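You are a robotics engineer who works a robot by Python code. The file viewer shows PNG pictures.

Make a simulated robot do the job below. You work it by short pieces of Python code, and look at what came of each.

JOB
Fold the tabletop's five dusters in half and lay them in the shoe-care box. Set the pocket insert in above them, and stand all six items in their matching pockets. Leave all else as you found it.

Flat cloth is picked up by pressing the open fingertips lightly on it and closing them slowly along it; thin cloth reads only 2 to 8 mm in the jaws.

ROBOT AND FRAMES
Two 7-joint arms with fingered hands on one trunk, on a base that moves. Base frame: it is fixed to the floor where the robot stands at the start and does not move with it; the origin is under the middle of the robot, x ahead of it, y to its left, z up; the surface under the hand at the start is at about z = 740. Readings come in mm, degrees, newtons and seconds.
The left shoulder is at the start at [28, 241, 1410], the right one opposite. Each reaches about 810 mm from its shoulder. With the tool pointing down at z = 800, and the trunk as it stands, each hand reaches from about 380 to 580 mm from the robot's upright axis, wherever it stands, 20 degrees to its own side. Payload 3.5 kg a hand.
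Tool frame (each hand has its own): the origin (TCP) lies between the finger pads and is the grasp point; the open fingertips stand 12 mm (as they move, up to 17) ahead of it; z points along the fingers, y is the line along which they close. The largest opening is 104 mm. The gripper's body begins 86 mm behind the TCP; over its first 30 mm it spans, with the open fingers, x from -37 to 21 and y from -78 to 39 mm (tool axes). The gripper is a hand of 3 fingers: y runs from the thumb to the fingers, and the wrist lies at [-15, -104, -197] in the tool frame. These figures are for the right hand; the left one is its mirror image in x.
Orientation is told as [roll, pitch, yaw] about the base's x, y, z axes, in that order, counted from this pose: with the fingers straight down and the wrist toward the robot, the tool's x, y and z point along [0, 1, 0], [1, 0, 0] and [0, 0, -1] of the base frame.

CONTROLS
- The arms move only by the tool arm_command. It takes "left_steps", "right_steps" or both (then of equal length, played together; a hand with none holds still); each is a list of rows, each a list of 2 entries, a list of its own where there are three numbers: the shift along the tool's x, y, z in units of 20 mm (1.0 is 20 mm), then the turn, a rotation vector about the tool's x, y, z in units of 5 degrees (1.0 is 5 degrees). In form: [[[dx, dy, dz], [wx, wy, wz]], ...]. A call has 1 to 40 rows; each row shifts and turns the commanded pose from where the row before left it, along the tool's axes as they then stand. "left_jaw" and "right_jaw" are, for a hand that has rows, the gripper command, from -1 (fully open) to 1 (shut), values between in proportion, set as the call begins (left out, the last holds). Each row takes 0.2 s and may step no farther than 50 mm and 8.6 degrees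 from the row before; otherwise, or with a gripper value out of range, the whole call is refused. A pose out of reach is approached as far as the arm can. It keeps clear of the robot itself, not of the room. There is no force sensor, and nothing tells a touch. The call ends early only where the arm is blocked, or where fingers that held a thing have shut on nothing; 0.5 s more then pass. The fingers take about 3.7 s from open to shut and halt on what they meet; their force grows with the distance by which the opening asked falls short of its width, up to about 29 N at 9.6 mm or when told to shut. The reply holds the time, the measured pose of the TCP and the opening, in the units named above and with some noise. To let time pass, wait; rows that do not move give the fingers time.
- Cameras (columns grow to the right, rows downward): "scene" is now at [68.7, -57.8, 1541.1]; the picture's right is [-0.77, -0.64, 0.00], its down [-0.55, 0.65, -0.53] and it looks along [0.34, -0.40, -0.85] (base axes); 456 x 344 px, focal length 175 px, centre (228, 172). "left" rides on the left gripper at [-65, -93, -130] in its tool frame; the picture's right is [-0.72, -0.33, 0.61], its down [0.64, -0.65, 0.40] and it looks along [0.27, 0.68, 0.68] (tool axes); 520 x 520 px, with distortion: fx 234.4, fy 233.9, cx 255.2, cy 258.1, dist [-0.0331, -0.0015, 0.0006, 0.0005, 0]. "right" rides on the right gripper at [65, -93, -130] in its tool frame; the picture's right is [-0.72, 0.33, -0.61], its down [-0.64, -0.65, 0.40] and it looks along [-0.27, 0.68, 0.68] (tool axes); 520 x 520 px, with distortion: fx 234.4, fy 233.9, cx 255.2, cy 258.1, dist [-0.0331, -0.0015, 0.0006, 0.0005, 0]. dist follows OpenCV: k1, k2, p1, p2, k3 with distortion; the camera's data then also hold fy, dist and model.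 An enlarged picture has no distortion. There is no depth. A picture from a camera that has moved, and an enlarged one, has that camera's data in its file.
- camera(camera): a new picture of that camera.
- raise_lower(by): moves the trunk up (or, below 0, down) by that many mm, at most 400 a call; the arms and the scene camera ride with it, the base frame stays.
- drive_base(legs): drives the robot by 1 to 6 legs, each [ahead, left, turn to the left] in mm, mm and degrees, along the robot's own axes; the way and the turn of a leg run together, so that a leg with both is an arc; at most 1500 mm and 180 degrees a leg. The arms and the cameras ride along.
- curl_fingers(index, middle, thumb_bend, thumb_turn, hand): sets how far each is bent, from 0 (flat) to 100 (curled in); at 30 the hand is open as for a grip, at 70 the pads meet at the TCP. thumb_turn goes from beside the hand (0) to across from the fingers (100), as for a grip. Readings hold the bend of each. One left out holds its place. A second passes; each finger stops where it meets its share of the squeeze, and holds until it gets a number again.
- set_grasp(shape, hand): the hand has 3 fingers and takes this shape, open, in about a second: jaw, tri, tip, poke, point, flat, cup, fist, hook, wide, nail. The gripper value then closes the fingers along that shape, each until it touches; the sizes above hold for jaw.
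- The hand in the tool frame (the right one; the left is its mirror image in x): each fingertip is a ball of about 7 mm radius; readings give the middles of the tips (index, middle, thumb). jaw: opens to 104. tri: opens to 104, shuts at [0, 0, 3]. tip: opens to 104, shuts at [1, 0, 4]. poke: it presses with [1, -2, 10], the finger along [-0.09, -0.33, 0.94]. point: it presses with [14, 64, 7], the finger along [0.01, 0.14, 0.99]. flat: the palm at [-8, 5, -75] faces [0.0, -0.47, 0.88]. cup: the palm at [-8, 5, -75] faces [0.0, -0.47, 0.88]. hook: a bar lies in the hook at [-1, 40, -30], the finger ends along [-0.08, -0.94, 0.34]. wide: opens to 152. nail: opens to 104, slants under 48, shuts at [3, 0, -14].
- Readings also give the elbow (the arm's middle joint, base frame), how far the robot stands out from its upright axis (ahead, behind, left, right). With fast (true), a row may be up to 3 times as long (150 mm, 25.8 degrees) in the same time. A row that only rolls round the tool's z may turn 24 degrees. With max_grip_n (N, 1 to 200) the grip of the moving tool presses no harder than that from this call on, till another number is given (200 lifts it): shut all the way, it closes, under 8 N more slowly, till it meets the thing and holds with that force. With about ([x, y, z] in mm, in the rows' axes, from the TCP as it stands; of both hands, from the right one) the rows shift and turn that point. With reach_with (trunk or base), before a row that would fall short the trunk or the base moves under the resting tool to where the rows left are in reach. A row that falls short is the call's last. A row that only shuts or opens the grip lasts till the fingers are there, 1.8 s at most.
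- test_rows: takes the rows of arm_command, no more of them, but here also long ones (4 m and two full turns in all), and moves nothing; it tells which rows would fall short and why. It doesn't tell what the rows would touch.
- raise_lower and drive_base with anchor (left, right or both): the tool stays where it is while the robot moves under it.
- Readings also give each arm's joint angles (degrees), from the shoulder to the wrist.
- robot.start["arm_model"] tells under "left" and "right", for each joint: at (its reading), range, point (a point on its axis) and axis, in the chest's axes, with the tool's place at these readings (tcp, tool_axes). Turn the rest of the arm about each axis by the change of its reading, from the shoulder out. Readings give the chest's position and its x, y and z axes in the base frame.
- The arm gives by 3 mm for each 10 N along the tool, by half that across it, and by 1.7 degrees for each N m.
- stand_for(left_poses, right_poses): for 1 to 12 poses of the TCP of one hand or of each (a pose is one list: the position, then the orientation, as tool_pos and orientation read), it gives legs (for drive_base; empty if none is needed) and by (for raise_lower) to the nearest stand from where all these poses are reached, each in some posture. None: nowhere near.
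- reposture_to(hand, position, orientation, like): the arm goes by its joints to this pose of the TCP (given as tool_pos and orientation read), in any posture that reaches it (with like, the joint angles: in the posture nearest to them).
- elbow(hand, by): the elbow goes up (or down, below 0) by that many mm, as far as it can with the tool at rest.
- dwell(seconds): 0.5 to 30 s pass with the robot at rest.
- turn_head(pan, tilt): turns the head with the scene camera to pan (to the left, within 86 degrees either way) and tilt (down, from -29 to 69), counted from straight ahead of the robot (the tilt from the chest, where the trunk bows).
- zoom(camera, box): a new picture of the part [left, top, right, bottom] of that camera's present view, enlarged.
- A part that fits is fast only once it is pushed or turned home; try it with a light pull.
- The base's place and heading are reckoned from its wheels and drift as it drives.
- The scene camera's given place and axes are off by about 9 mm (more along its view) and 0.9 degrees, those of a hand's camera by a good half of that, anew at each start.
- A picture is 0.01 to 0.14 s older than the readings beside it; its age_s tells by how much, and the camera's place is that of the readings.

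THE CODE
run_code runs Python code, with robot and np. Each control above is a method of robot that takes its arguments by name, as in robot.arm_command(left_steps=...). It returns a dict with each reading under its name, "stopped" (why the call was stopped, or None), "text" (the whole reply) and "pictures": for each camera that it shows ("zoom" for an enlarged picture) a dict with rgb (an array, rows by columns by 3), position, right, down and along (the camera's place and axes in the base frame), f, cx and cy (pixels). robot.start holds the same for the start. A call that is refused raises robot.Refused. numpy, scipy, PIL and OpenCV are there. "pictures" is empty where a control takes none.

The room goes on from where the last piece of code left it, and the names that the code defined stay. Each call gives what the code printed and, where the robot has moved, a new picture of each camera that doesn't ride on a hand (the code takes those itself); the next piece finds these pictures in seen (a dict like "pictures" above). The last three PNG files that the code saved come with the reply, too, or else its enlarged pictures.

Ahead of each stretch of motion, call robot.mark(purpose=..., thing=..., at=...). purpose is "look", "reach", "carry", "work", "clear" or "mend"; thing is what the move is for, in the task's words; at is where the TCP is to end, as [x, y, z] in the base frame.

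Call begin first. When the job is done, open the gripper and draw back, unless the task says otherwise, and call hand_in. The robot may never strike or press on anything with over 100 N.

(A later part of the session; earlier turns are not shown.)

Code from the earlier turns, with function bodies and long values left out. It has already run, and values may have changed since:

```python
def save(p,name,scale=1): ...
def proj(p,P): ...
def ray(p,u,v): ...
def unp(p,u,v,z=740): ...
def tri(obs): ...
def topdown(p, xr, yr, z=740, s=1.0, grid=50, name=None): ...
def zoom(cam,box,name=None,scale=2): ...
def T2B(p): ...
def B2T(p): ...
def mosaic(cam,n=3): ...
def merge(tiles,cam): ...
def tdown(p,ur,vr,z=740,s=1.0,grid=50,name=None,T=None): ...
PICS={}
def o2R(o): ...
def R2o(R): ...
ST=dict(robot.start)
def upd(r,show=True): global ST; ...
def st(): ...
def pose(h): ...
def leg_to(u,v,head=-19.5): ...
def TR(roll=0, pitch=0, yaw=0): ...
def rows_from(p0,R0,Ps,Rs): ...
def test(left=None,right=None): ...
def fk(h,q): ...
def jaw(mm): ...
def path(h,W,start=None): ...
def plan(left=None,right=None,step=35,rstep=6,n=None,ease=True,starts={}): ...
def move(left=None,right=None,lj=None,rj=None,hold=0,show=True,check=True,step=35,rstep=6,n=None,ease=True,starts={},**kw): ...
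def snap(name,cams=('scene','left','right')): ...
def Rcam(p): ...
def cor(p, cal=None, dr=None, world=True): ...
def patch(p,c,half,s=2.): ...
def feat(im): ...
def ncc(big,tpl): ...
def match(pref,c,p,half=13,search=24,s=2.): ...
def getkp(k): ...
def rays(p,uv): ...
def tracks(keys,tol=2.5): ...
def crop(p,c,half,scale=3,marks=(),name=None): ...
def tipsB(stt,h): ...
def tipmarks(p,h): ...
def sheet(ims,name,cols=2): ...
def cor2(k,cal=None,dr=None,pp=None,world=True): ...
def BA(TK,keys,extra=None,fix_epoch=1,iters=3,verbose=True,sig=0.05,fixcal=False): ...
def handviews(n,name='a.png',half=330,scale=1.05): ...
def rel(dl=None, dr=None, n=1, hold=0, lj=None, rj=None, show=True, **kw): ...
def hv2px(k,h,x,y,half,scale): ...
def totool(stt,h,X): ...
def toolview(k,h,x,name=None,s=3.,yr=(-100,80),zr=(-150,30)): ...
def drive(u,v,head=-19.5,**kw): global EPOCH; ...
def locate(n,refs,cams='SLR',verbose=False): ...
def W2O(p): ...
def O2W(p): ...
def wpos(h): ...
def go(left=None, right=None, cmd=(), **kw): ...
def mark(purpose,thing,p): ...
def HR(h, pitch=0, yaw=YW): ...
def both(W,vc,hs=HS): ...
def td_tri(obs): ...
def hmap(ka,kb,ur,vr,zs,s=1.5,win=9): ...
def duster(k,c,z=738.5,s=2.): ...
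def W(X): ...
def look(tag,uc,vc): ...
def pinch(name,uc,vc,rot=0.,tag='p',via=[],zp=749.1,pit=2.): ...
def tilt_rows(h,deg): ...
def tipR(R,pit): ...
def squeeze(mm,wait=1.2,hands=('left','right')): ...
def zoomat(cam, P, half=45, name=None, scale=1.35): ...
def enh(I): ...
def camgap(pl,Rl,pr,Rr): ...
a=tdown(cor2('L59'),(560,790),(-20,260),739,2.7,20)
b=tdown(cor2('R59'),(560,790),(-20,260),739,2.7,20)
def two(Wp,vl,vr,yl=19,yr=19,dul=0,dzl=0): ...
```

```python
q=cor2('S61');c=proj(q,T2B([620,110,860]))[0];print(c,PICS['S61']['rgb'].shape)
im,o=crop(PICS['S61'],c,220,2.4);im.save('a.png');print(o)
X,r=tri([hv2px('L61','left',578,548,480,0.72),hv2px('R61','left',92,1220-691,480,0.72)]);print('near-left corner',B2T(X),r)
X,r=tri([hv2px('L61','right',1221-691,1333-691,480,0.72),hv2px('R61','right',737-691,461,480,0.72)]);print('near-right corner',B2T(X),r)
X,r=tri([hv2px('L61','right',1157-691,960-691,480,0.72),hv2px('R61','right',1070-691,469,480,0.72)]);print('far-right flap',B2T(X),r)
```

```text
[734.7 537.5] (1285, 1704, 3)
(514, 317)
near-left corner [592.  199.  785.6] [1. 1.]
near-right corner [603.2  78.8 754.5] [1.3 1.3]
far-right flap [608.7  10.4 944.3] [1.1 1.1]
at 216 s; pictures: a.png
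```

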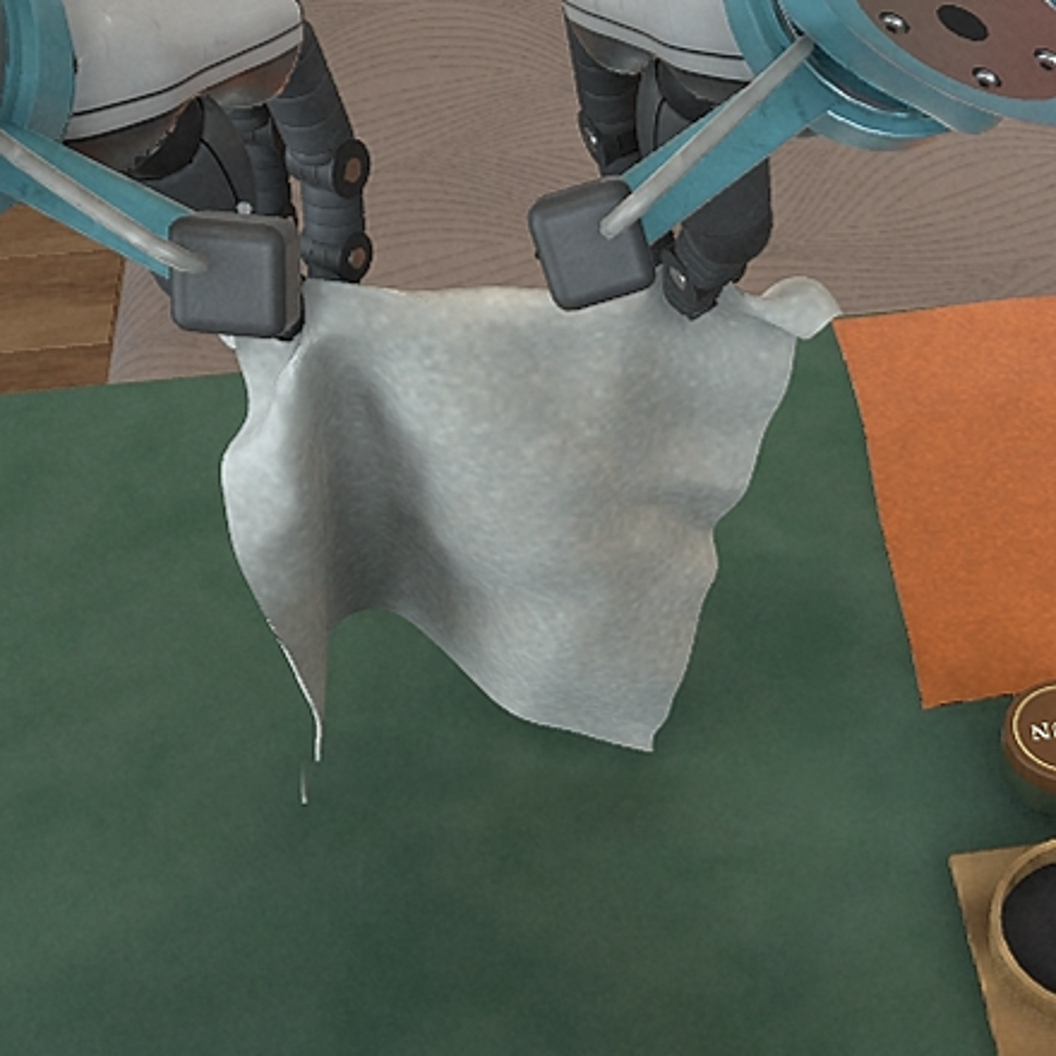

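```python
mark('mend','white duster',[550,110,960])
Lw=[([552,178,942],HR('left',20,14))];Rw=[([552,61,975],HR('right',20,24))]
print(camgap(*Lw[0],*Rw[0]))
for pl,pr in(([735,178,753],[763,61,753]),([750,178,753],[778,61,753])):
    print(test(left=Lw+[(pl,HR('left',0,12))],right=Rw+[(pr,HR('right',0,25))])['text'][:300])
r=go(left=Lw,right=Rw,cmd=('left','right'),step=14,hold=3)
print(wpos('left'),wpos('right'),ST['left_opening'],ST['right_opening'])
snap('62');handviews('62',half=480,scale=0.72)
q=cor2('S62');c=proj(q,T2B([552,110,860]))[0]
im,o=crop(PICS['S62'],c,260,2.0);im.save('b.png');print(o)
```

```text
63.3
every row is in reach
left fingertips at the last pose, as now bent (base frame): [[754.0, -93.0, 750.0], [769.0, -75.0, 750.0], [755.0, -79.0, 754.0]]
right fingertips at the last pose, as now bent (base frame): [[748.0, -193.0, 751.0], [744.0, -210.0, 752.0], [737.0, -197.0, 753.0]]
every row is in reach
left fingertips at the last pose, as now bent (base frame): [[768.0, -98.0, 750.0], [783.0, -80.0, 750.0], [769.0, -84.0, 754.0]]
right fingertips at the last pose, as now bent (base frame): [[762.0, -198.0, 751.0], [758.0, -215.0, 752.0], [751.0, -202.0, 753.0]]
t 218.9 stopped: None | base [83.5, 53.0, -19.1] chest [161.5, 26.9, 1099.7] pitch 13.2 travel [-194.0, 560.0] out [540.0, 240.0, 420.0, 380.0]
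  left uvz [561.6 167.4 942.5] ori [4.6, -19.5, -34.7] open 5.6 bend [69.0, 66.0, 76.0, 100.0] q [63.1, 26.1, -49.6, 137.2, 17.6, -104.3, 48.6] elb [386.  434.8 929. ]
  right uvz [560.2  50.3 975. ] ori [-8.3, -18.3, 5.7] open 0.0 bend [68.0, 72.0, 72.0, 100.0] q [72.5, 17.5, -52.8, 131.5, 23.1, -106.9, 45.2] elb [ 427.4 -227.4  960. ]
   err left [-0.   0.4  0.5]
   err right [-0.6  0.3  0. ]
[552.  178.4 942.5] [551.4  61.3 975. ] 5.6 0.0
(479, 342)
at 220 s; pictures: scene, a.png, b.png
```

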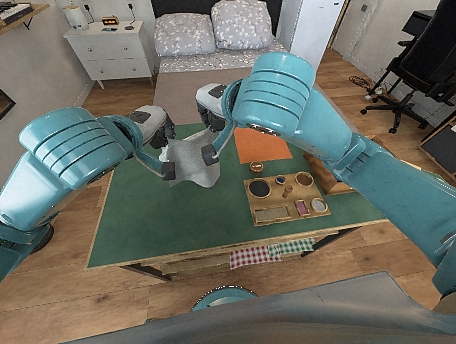

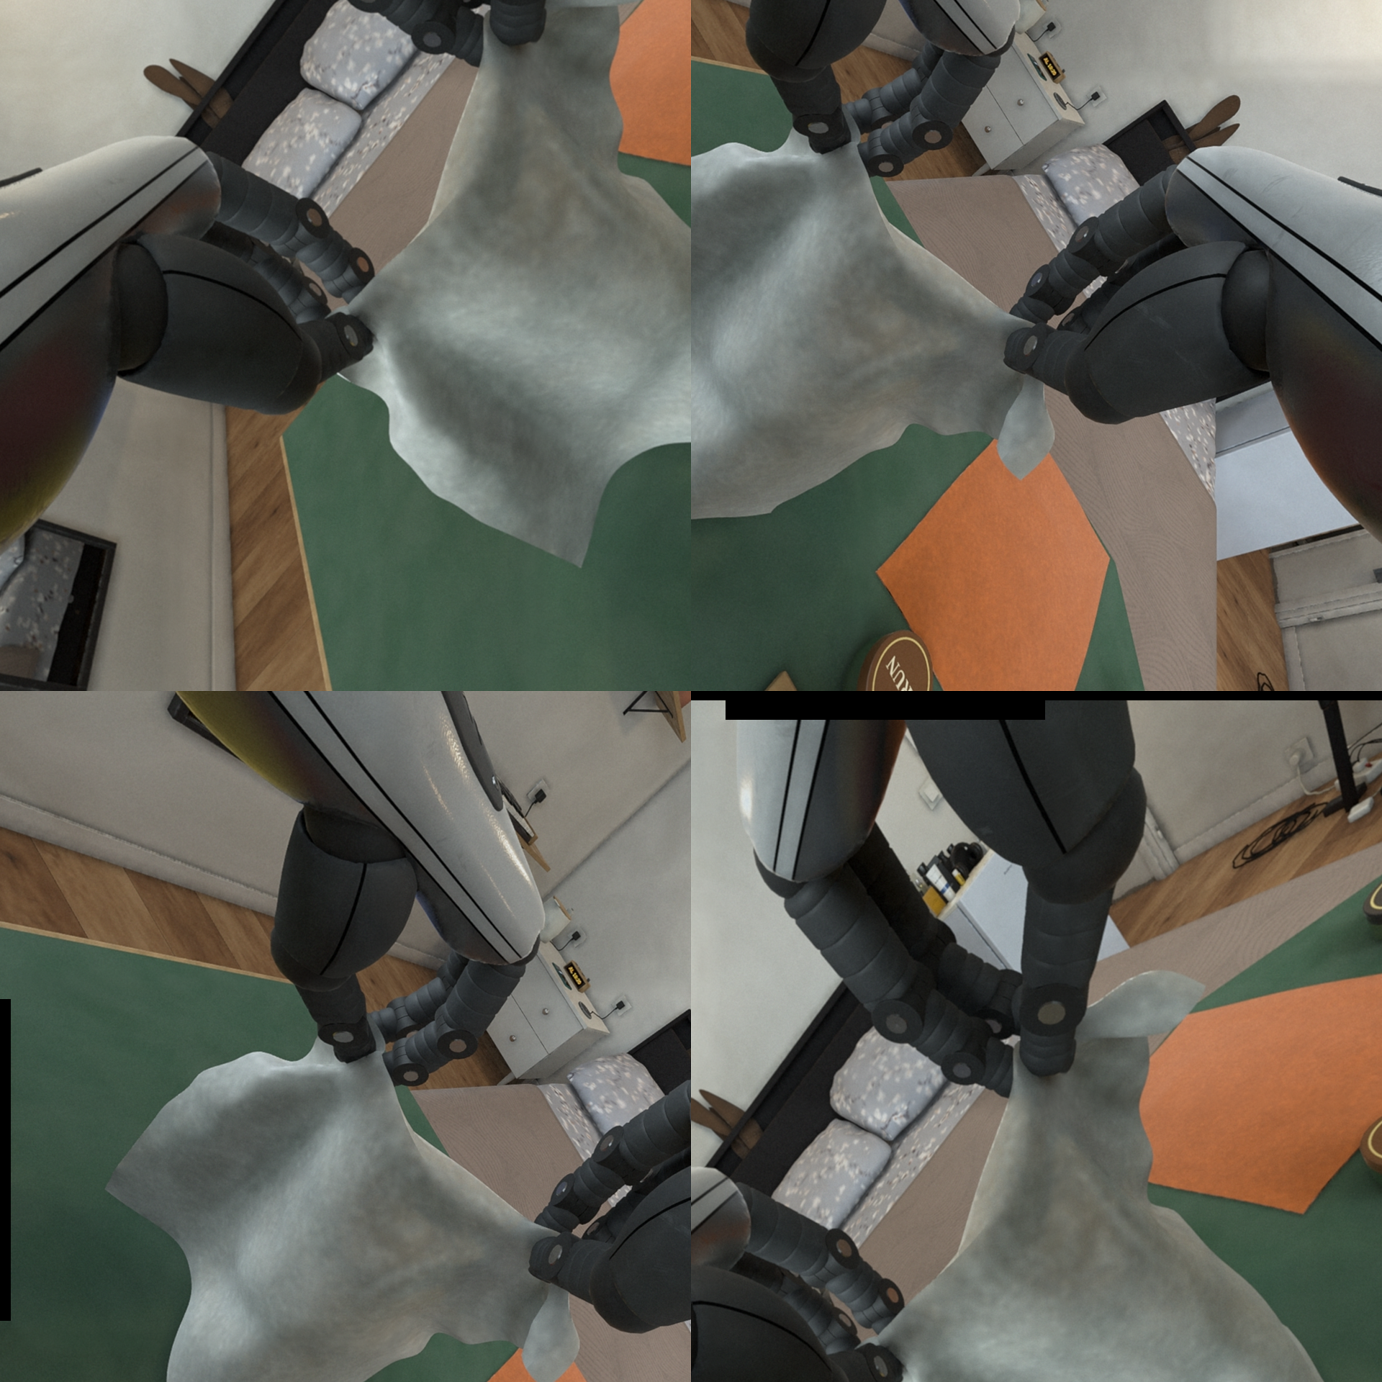

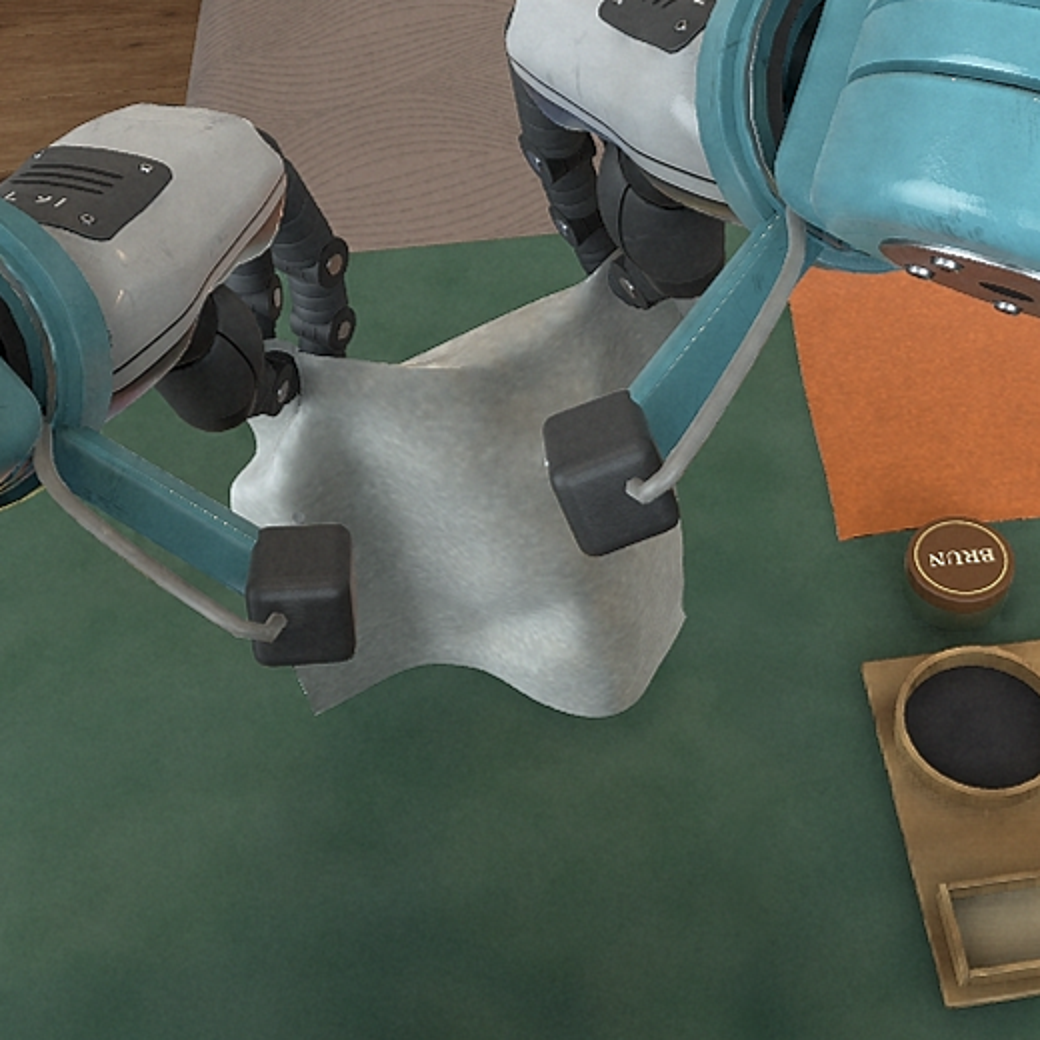

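```python
Wl=[(560,913,18),(615,882,14),(680,822,8),(735,774,2),(760,757,0)]
off=[(0,33),(2,32),(10,28),(20,16),(28,0)]
Lw=[([u,178,z],HR('left',p,13)) for u,z,p in Wl]
Rw=[([u+du,61,z+dz],HR('right',p,24)) for (u,z,p),(du,dz) in zip(Wl,off)]
mark('mend','white duster',[774,120,757])
r=go(left=Lw,right=Rw,cmd=('left','right'),step=18)
print(wpos('left'),wpos('right'),ST['left_opening'],ST['right_opening'])
snap('63');handviews('63',half=400,scale=0.86)
tdown(cor2('S63'),(480,880),(-80,320),739,2.5,50,name='b.png')
```

```text
t 225.4 stopped: None | base [83.5, 53.0, -19.1] chest [161.2, 27.0, 1100.2] pitch 13.1 travel [-194.0, 560.0] out [780.0, 240.0, 340.0, 300.0]
  left uvz [769.8 165.5 757.2] ori [-0.3, 0.1, -32.9] open 5.6 bend [69.0, 66.0, 76.0, 100.0] q [71.5, 7.6, -51.3, 53.9, 32.1, -59.9, 22.6] elb [427. 340. 953.]
  right uvz [797.5  50.9 759.5] ori [0.1, -0.6, 4.9] open 0.0 bend [66.0, 72.0, 75.0, 100.0] q [82.3, -7.8, -48.9, 19.8, 43.9, -46.0, -1.9] elb [ 446.8  -96.4 1008. ]
   err left [ 0.2 -0.   0.2]
   err right [0.7 2.7 2.5]
[760.2 178.  757.2] [788.7  63.7 759.5] 5.6 0.0
at 225 s; pictures: scene, a.png, b.png
```

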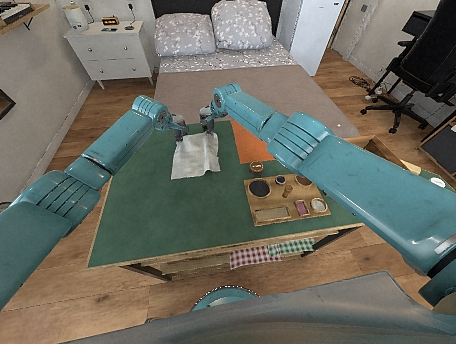

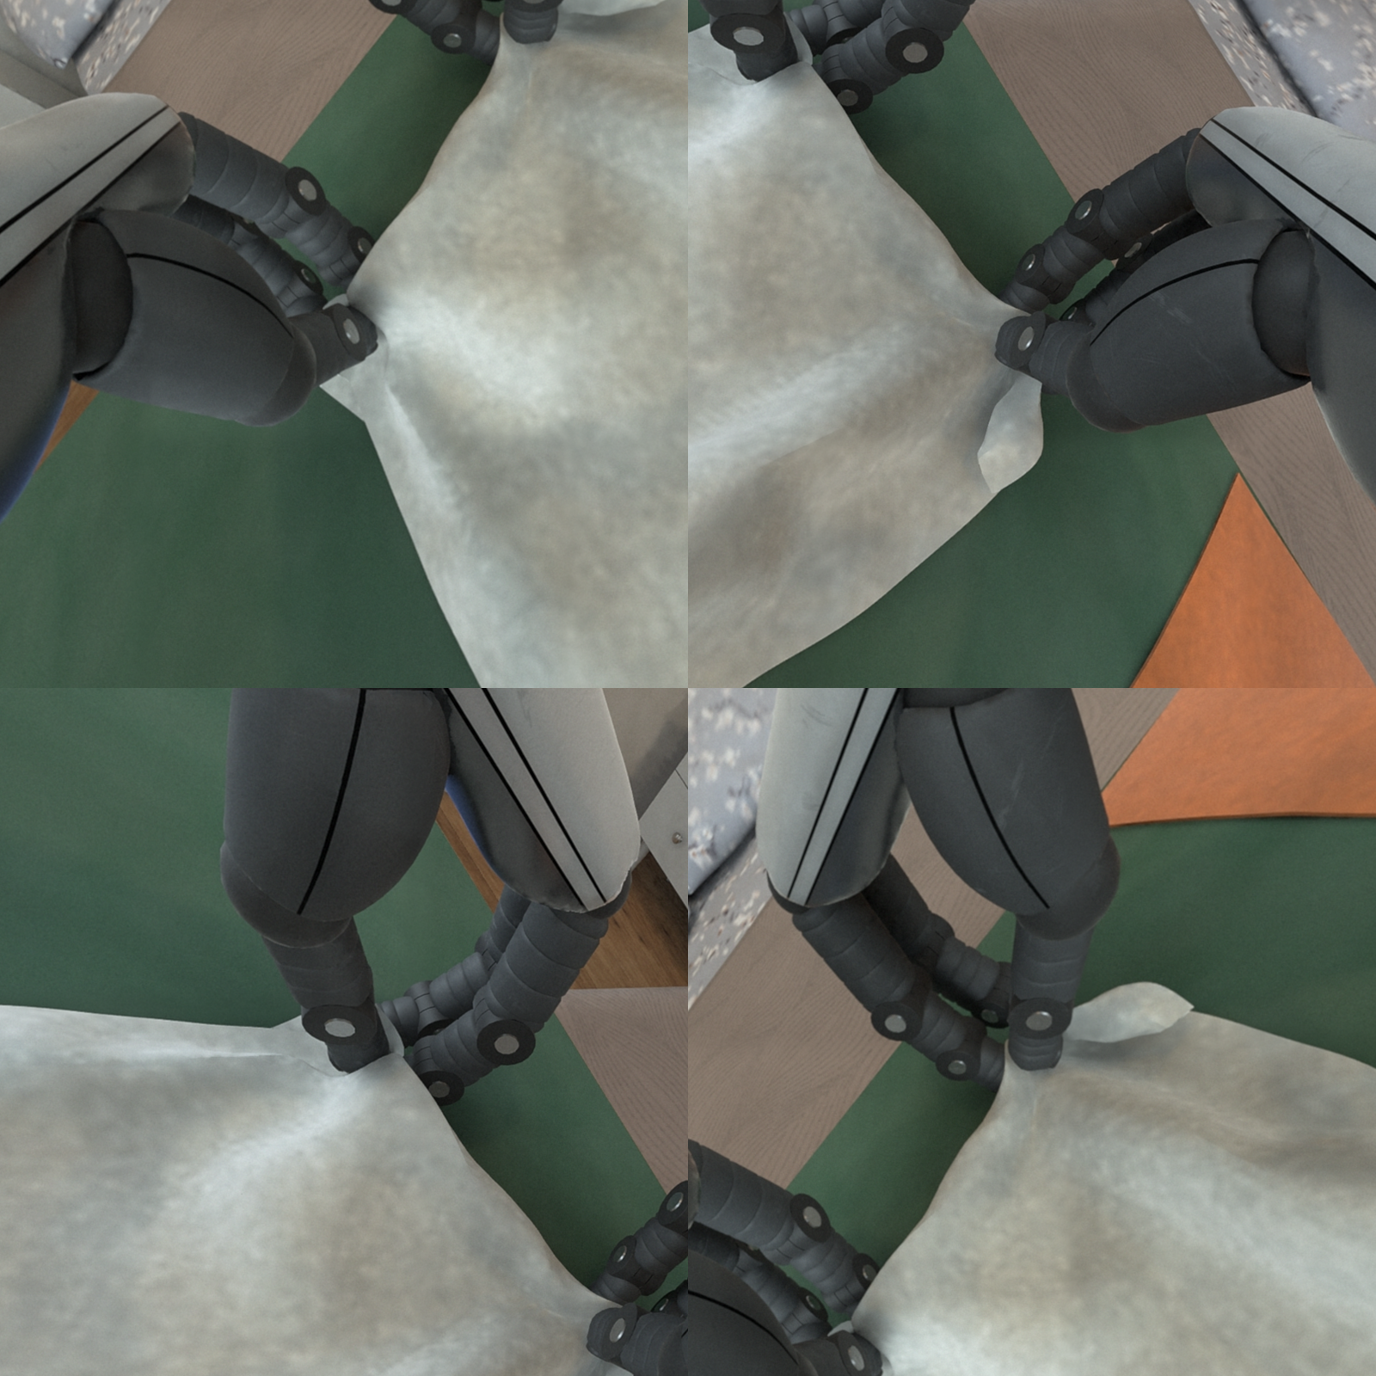

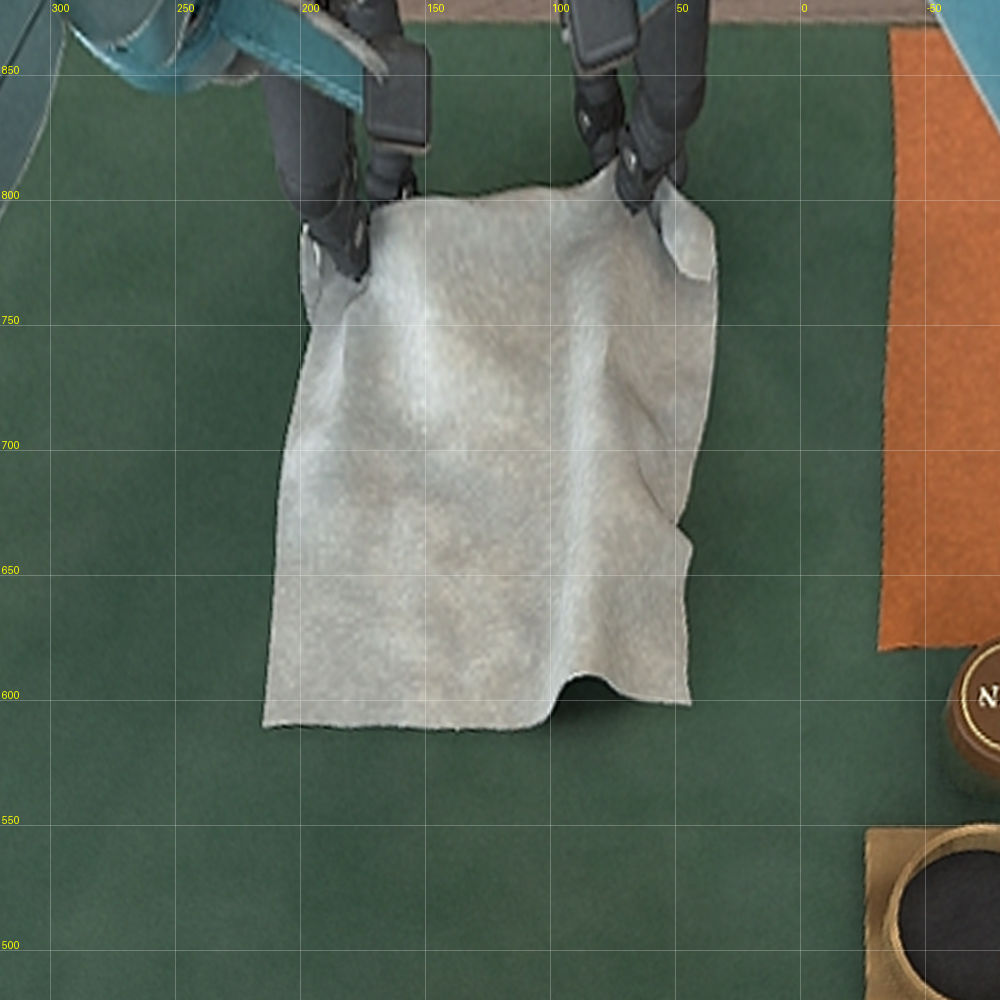

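```python
mark('clear','white duster',[760,120,790])
r=go(left=[([762,178,757],HR('left',0,13))],right=[([789,61,757],HR('right',0,24))],cmd=('left','right'),lj=jaw(42),rj=jaw(42),hold=5)
print(ST['left_opening'],ST['right_opening'])
r=go(left=[([760,180,785],HR('left',0,13)),([720,184,800],HR('left',0,13))],right=[([785,61,785],HR('right',0,22)),([735,60,800],HR('right',0,20))],cmd=('left','right'),step=20)
snap('64');handviews('64',half=400,scale=0.86)
a=tdown(cor2('L64'),(560,860),(-10,260),739,2.7,20);b=tdown(cor2('R64'),(560,860),(-10,260),739,2.7,20)
sheet([a,b],'c.png',2)
tdown(cor2('S64'),(480,880),(-80,320),739,2.5,50,name='b.png')
```

```text
t 226.7 stopped: None | base [83.5, 53.0, -19.1] chest [161.3, 26.9, 1100.2] pitch 13.2 travel [-194.0, 560.0] out [800.0, 240.0, 340.0, 300.0]
  left uvz [771.3 165.9 757.2] ori [-0.2, 0.1, -32.9] open 42.0 bend [54.0, 54.0, 54.0, 100.0] q [71.8, 7.4, -51.3, 53.2, 32.2, -59.7, 22.3] elb [427.7 338.1 954. ]
  right uvz [798.5  50.4 759.4] ori [0.1, -0.5, 4.8] open 43.2 bend [54.0, 54.0, 53.0, 100.0] q [83.0, -8.6, -48.6, 17.5, 44.4, -45.3, -3.1] elb [ 447.4  -91.9 1012. ]
   err left [-0.4  0.4  0.2]
   err right [0.6 2.2 2.4]
42.0 43.2
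t 228.7 stopped: None | base [83.5, 53.0, -19.1] chest [161.3, 26.9, 1100.3] pitch 13.2 travel [-194.0, 560.0] out [750.0, 240.0, 370.0, 340.0]
  left uvz [729.6 172.1 799.5] ori [-0.2, 0.1, -32.9] open 42.0 bend [54.0, 54.0, 54.0, 100.0] q [68.5, 15.1, -50.1, 75.6, 31.4, -72.7, 29.2] elb [415.2 379.4 942. ]
  right uvz [744.3  49.  801.7] ori [0.0, -0.4, 0.7] open 42.8 bend [54.0, 54.0, 53.0, 100.0] q [77.0, 10.0, -61.9, 64.9, 39.4, -64.6, 29.0] elb [ 441.5 -186.3  975. ]
   err left [-0.1  0.4 -0.5]
   err right [0.5 1.3 1.7]
at 229 s; pictures: scene, a.png, c.png, b.png
```

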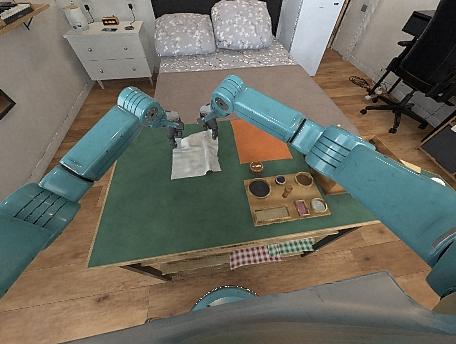

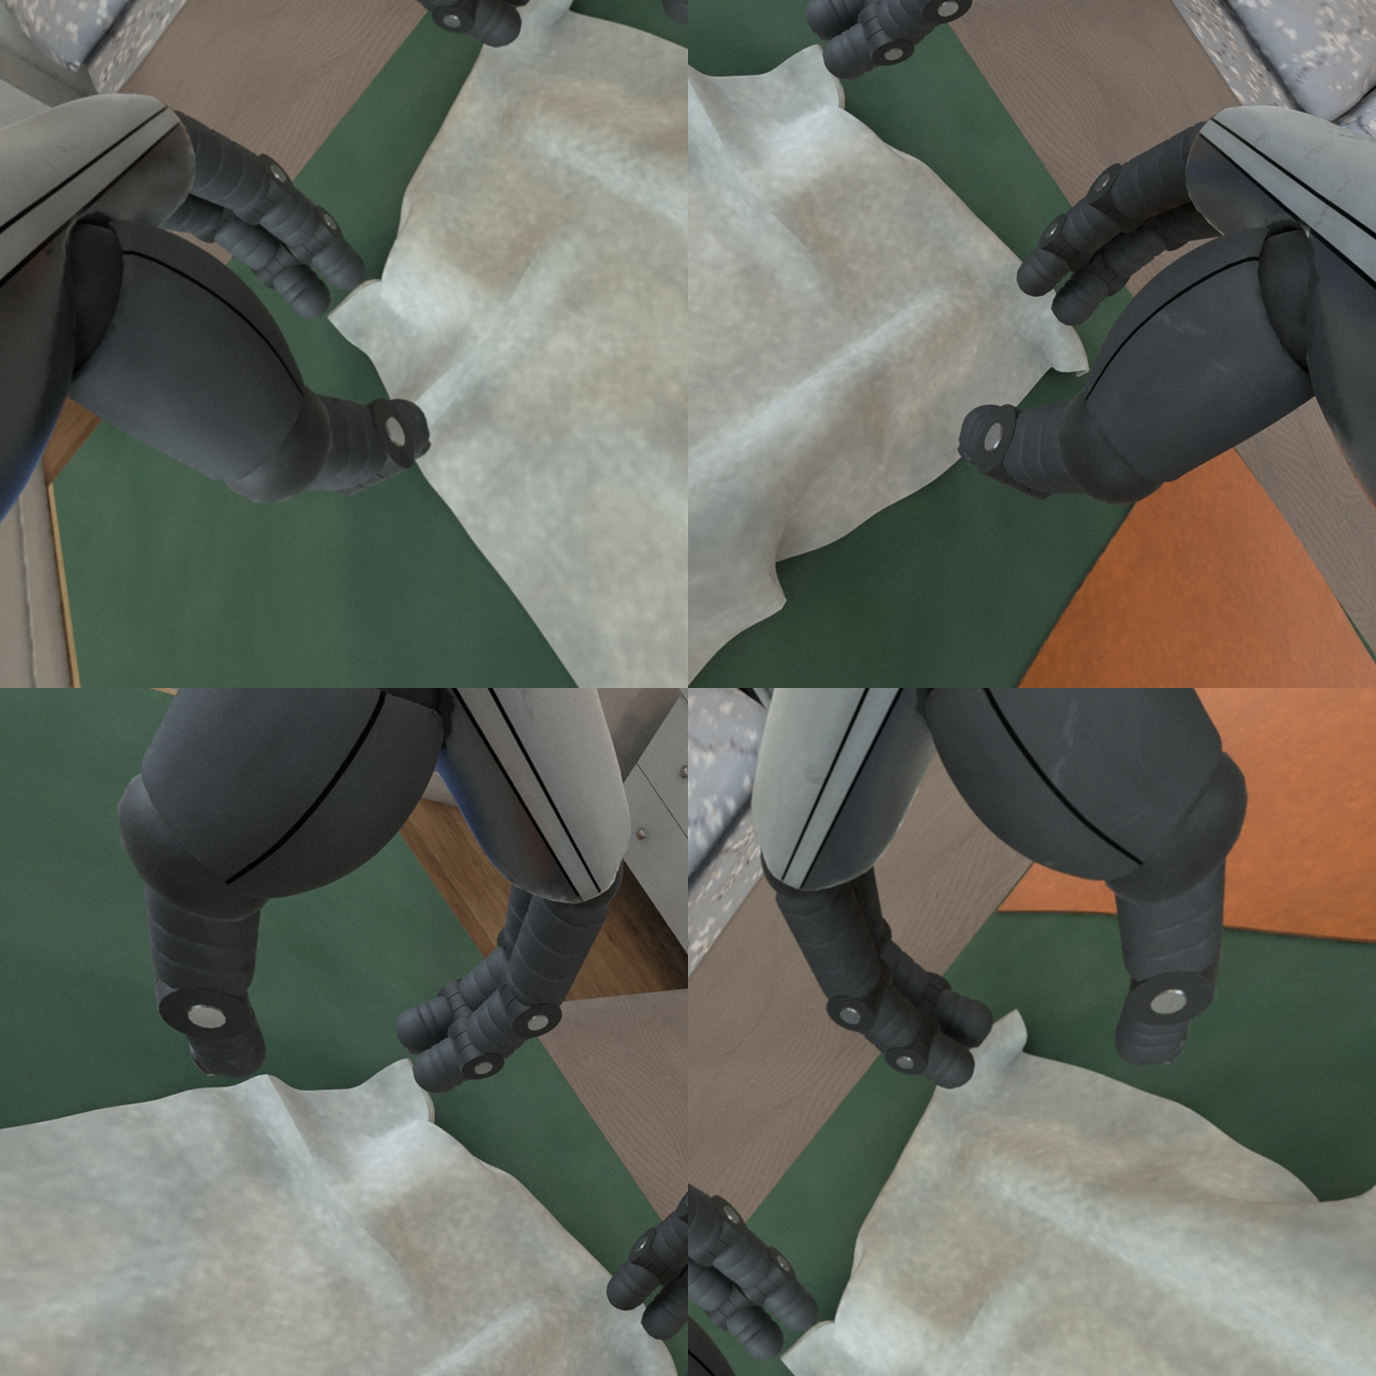

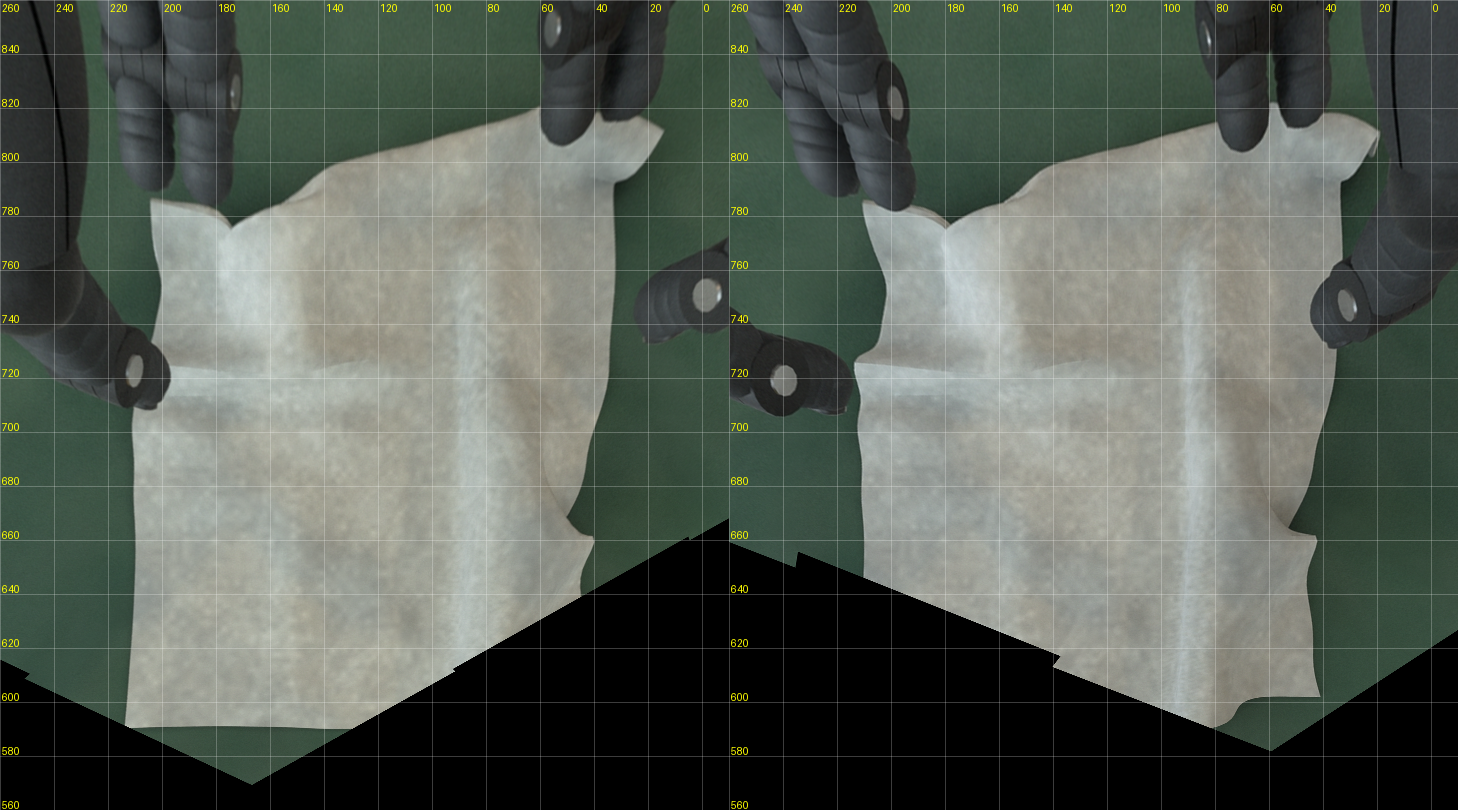

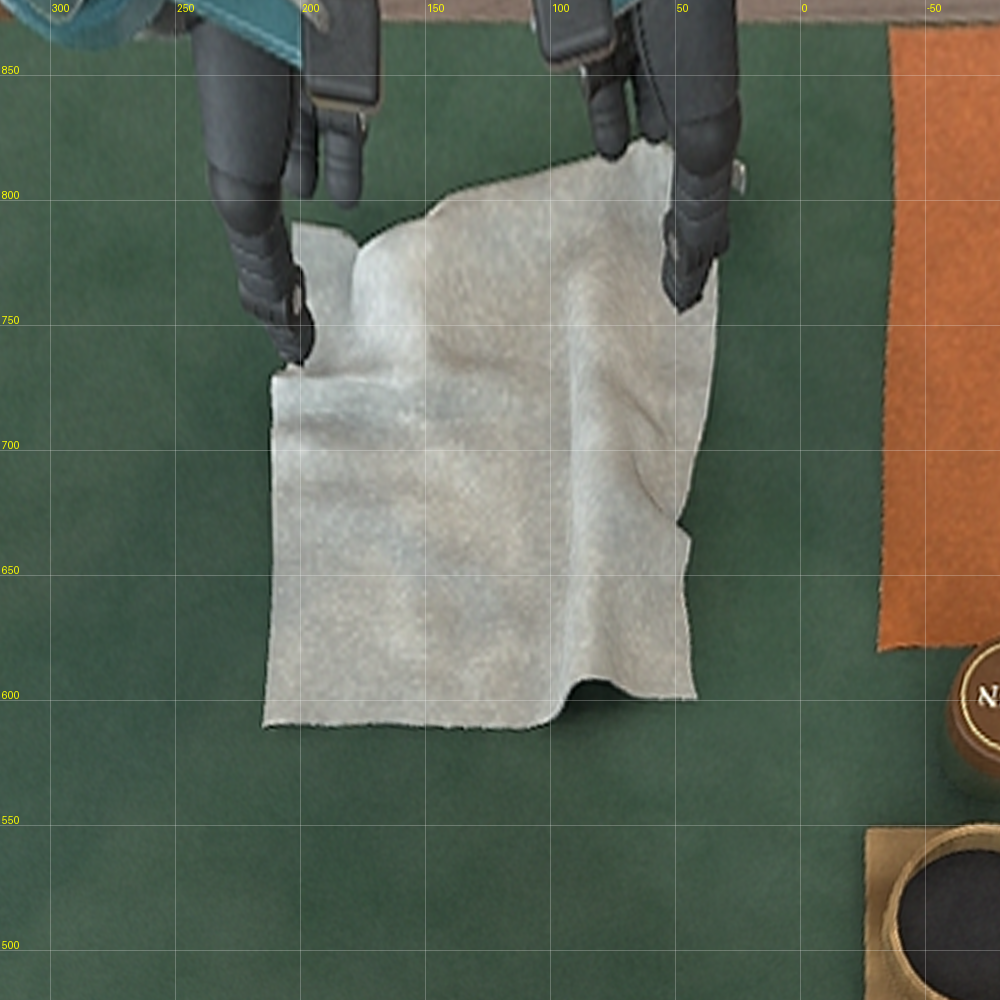

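```python
mark('mend','white duster',[520,128,750])
r=go(left=[([625,196,785],HR('left',0,12)),([607,196,765],HR('left',0,12)),([606,196,750.3],HR('left',0,12))],
     right=[([632,56,785],HR('right',0,12)),([617,55,765],HR('right',0,12)),([616,55,749.8],HR('right',0,12))],cmd=('left','right'),lj=jaw(14),rj=jaw(14),step=18)
print(wpos('left'),wpos('right'),ST['left_opening'],ST['right_opening'])
r=go(left=[([575,206,750.3],HR('left',0,12)),([520,212,750.3],HR('left',0,12))],
     right=[([581,43,749.8],HR('right',0,12)),([523,43,749.8],HR('right',0,12))],cmd=('left','right'),step=12)
print(wpos('left'),wpos('right'))
snap('65')
a=tdown(cor2('L65'),(480,820),(-10,260),739,2.7,20);b=tdown(cor2('R65'),(480,820),(-10,260),739,2.7,20)
sheet([a,b],'c.png',2)
tdown(cor2('S65'),(460,860),(-80,320),739,2.5,50,name='b.png')
```

```text
t 231.3 stopped: None | base [83.5, 53.0, -19.1] chest [160.8, 27.0, 1100.0] pitch 13.1 travel [-194.0, 560.0] out [620.0, 240.0, 430.0, 390.0]
  left uvz [615.6 185.  752.4] ori [-0.1, -0.3, -31.8] open 14.8 bend [65.0, 65.0, 64.0, 100.0] q [52.0, 27.1, -52.8, 105.7, 22.6, -78.8, 43.2] elb [348.6 438.5 889. ]
  right uvz [625.4  44.5 752.6] ori [0.1, -0.7, -7.5] open 13.6 bend [65.0, 65.0, 66.0, 100.0] q [62.6, 20.1, -66.4, 98.1, 22.5, -78.4, 55.2] elb [ 394.1 -238.1  914. ]
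   err left [-0.2  0.4  2.1]
   err right [0.6 1.  2.8]
[605.8 196.4 752.4] [616.6  56.  752.6] 14.8 13.6
t 233.9 stopped: None | base [83.5, 53.0, -19.2] chest [161.3, 26.8, 1100.1] pitch 13.2 travel [-194.0, 560.0] out [530.0, 240.0, 470.0, 420.0]
  left uvz [531.4 201.5 752.6] ori [-0.2, -0.4, -31.8] open 14.4 bend [66.0, 65.0, 64.0, 100.0] q [42.2, 35.2, -52.8, 125.3, 17.9, -85.0, 49.6] elb [301.4 475.9 877. ]
  right uvz [534.5  32.  752.9] ori [0.1, -1.0, -7.7] open 14.4 bend [62.0, 64.0, 65.0, 100.0] q [55.4, 26.6, -69.5, 119.4, 15.7, -88.9, 63.8] elb [ 362.1 -270.6  894. ]
   err left [1.5 0.3 2.3]
   err right [ 2.7 -0.1  3.1]
[521.5 212.3 752.6] [525.8  42.9 752.9]
at 234 s; pictures: scene, c.png, b.png
```

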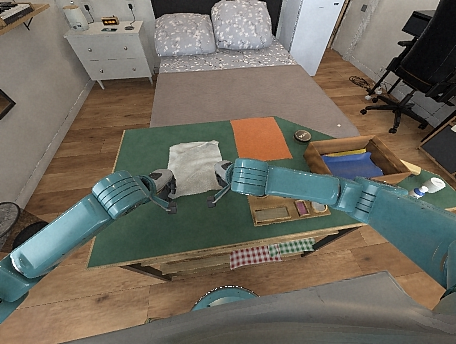

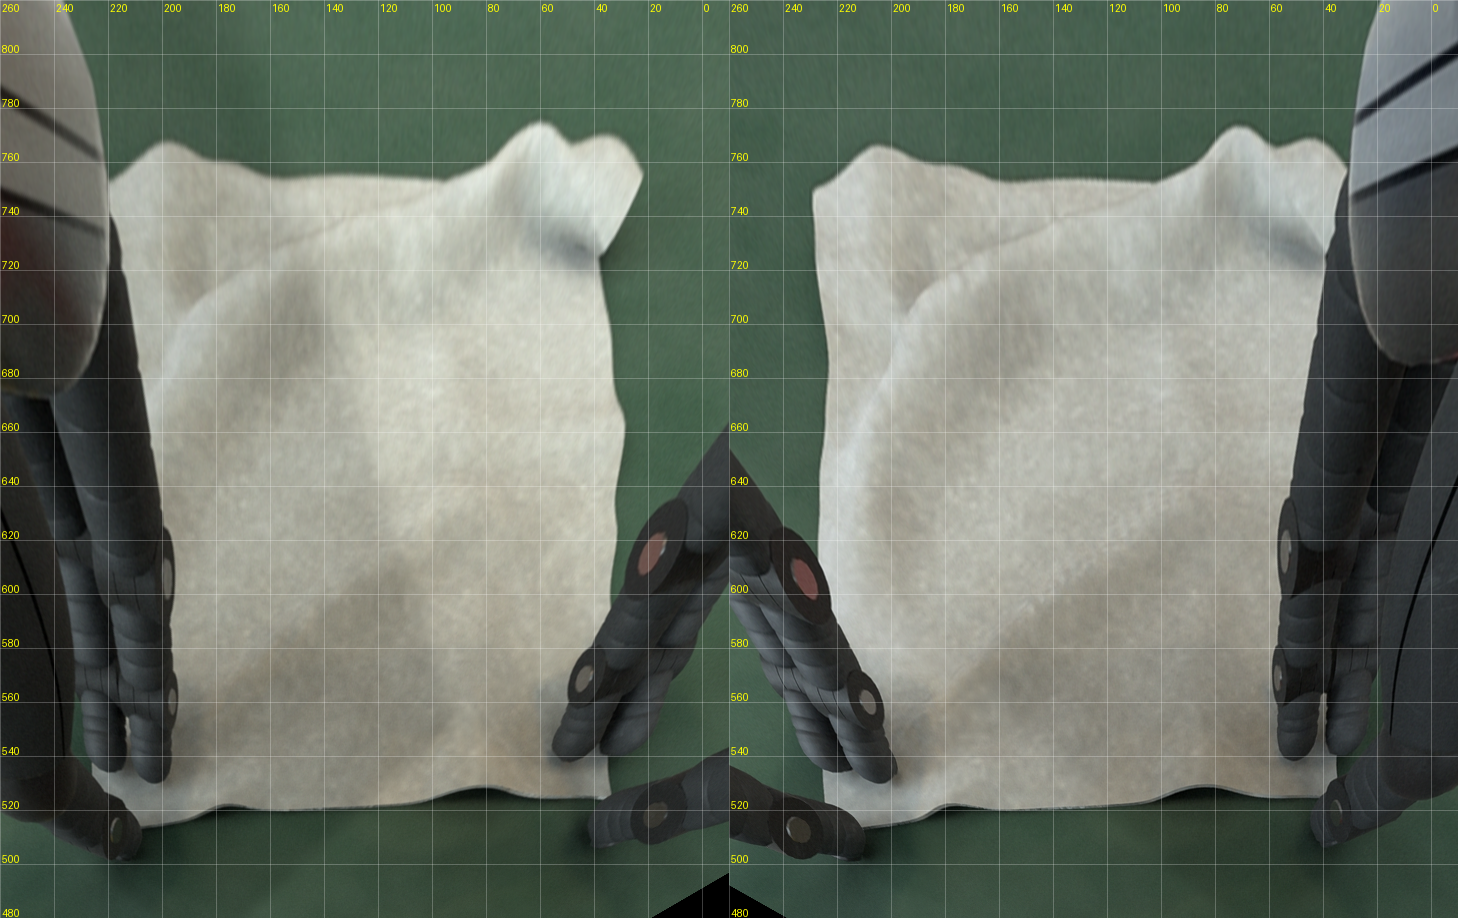

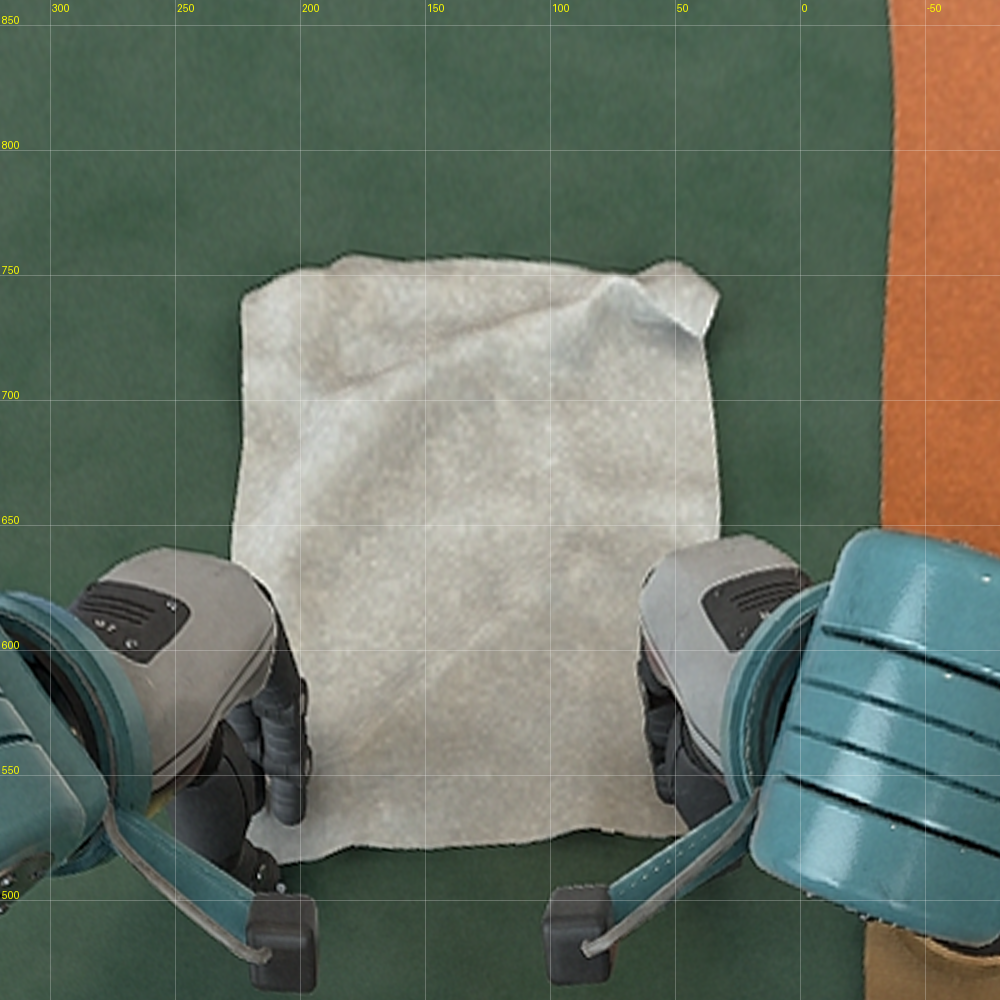

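```python
ims=[]
for k,P in(('L65',[745,55,742]),('R65',[745,55,742]),('S65',[745,55,742]),('R65',[745,205,742])):
    q=cor2(k);c=proj(q,T2B(P))[0];half=110 if k[0]!='S' else 50
    im,o=crop(PICS[k],c,half,330/half);ims.append(im)
sheet(ims,'a.png')
zs=np.arange(734,770,0.5)
Hm,Cm=hmap('L65','R65',(510,780),(20,240),zs,s=2,win=5)
vs=list(range(220,25,-15))
print('     ',' '.join('%6d'%v for v in vs))
for u in range(760,520,-12):
    r=int((780-u)*2)
    print(u,' ',' '.join(('%6.1f'%Hm[r,int((240-v)*2)]) if Cm[r,int((240-v)*2)]>0.45 else '     .' for v in vs))
```

```text
         220    205    190    175    160    145    130    115    100     85     70     55     40
760        .  743.0      .  740.0  735.0  735.0  738.0  738.0  738.0      .  745.5  736.0      .
748    744.0  746.0  738.0  742.0  743.0  740.0  743.0  740.0  743.0  749.0  735.0  748.5  735.0
736    767.0  748.5  750.0  750.0  747.5  745.0  748.0  745.0  748.0  753.0  755.5  753.5  752.5
724    750.0  747.0  757.5  755.0  751.0  750.0  750.5  753.0  750.5  752.5  746.5  740.0  739.5
712    754.0  747.5  762.5  758.5  756.0  755.0  758.5  758.0  755.5  742.5  739.5  746.5  749.5
700        .      .  745.5  745.0  753.0  760.5  763.5  763.0  760.5  739.0  740.0  739.5  745.0
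688        .  739.5      .  751.5  748.5  765.5  768.5  768.0  739.5  738.0  738.5  739.0  748.0
676        .  760.0      .  749.5  741.0  740.5  737.0  739.0  738.0  740.5  740.0  738.5  751.5
664        .  761.0      .  743.5  740.0  739.5  739.0  740.0  740.5      .  741.0  751.0  754.5
652        .  761.0  749.5  742.5  738.0  740.5  741.0  738.5  739.5  741.0  741.5  740.5  756.0
640        .  762.0  743.5  739.0  738.0  738.0  739.0  738.0  741.5  740.0  741.0  760.0      .
628        .  764.5  739.5  737.5  739.0  739.0  737.5  739.0      .  744.0  742.5  763.5      .
616    740.5  767.5  737.5  738.0  738.0  738.5      .  742.0  742.0  742.5  740.5  767.5      .
604    737.5      .  738.0  738.5  738.5  739.0      .  744.5  741.5  739.5  739.0  769.5      .
592    741.0      .  738.0  738.5  739.0      .  743.5  740.0  739.5  740.5  739.5  769.0  758.5
580    755.5      .  738.0  739.0      .  744.0  740.0  739.0  739.5  740.5  739.0      .      .
568    748.5      .      .  740.0  741.5  740.0  738.5  738.5  741.0  741.5  740.0      .      .
556        .      .      .  743.0  740.5  739.5  740.0  738.5  740.5  742.5  739.5  764.5  764.5
544    762.0  768.5  766.0  740.0  739.5  740.5  739.5  739.0  741.0  743.5  739.5  743.5  746.5
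532    739.5  740.5  738.0  741.0  741.5  740.0  739.5  739.0  739.0  737.0  736.0  739.5  740.0
at 234 s; pictures: a.png
```

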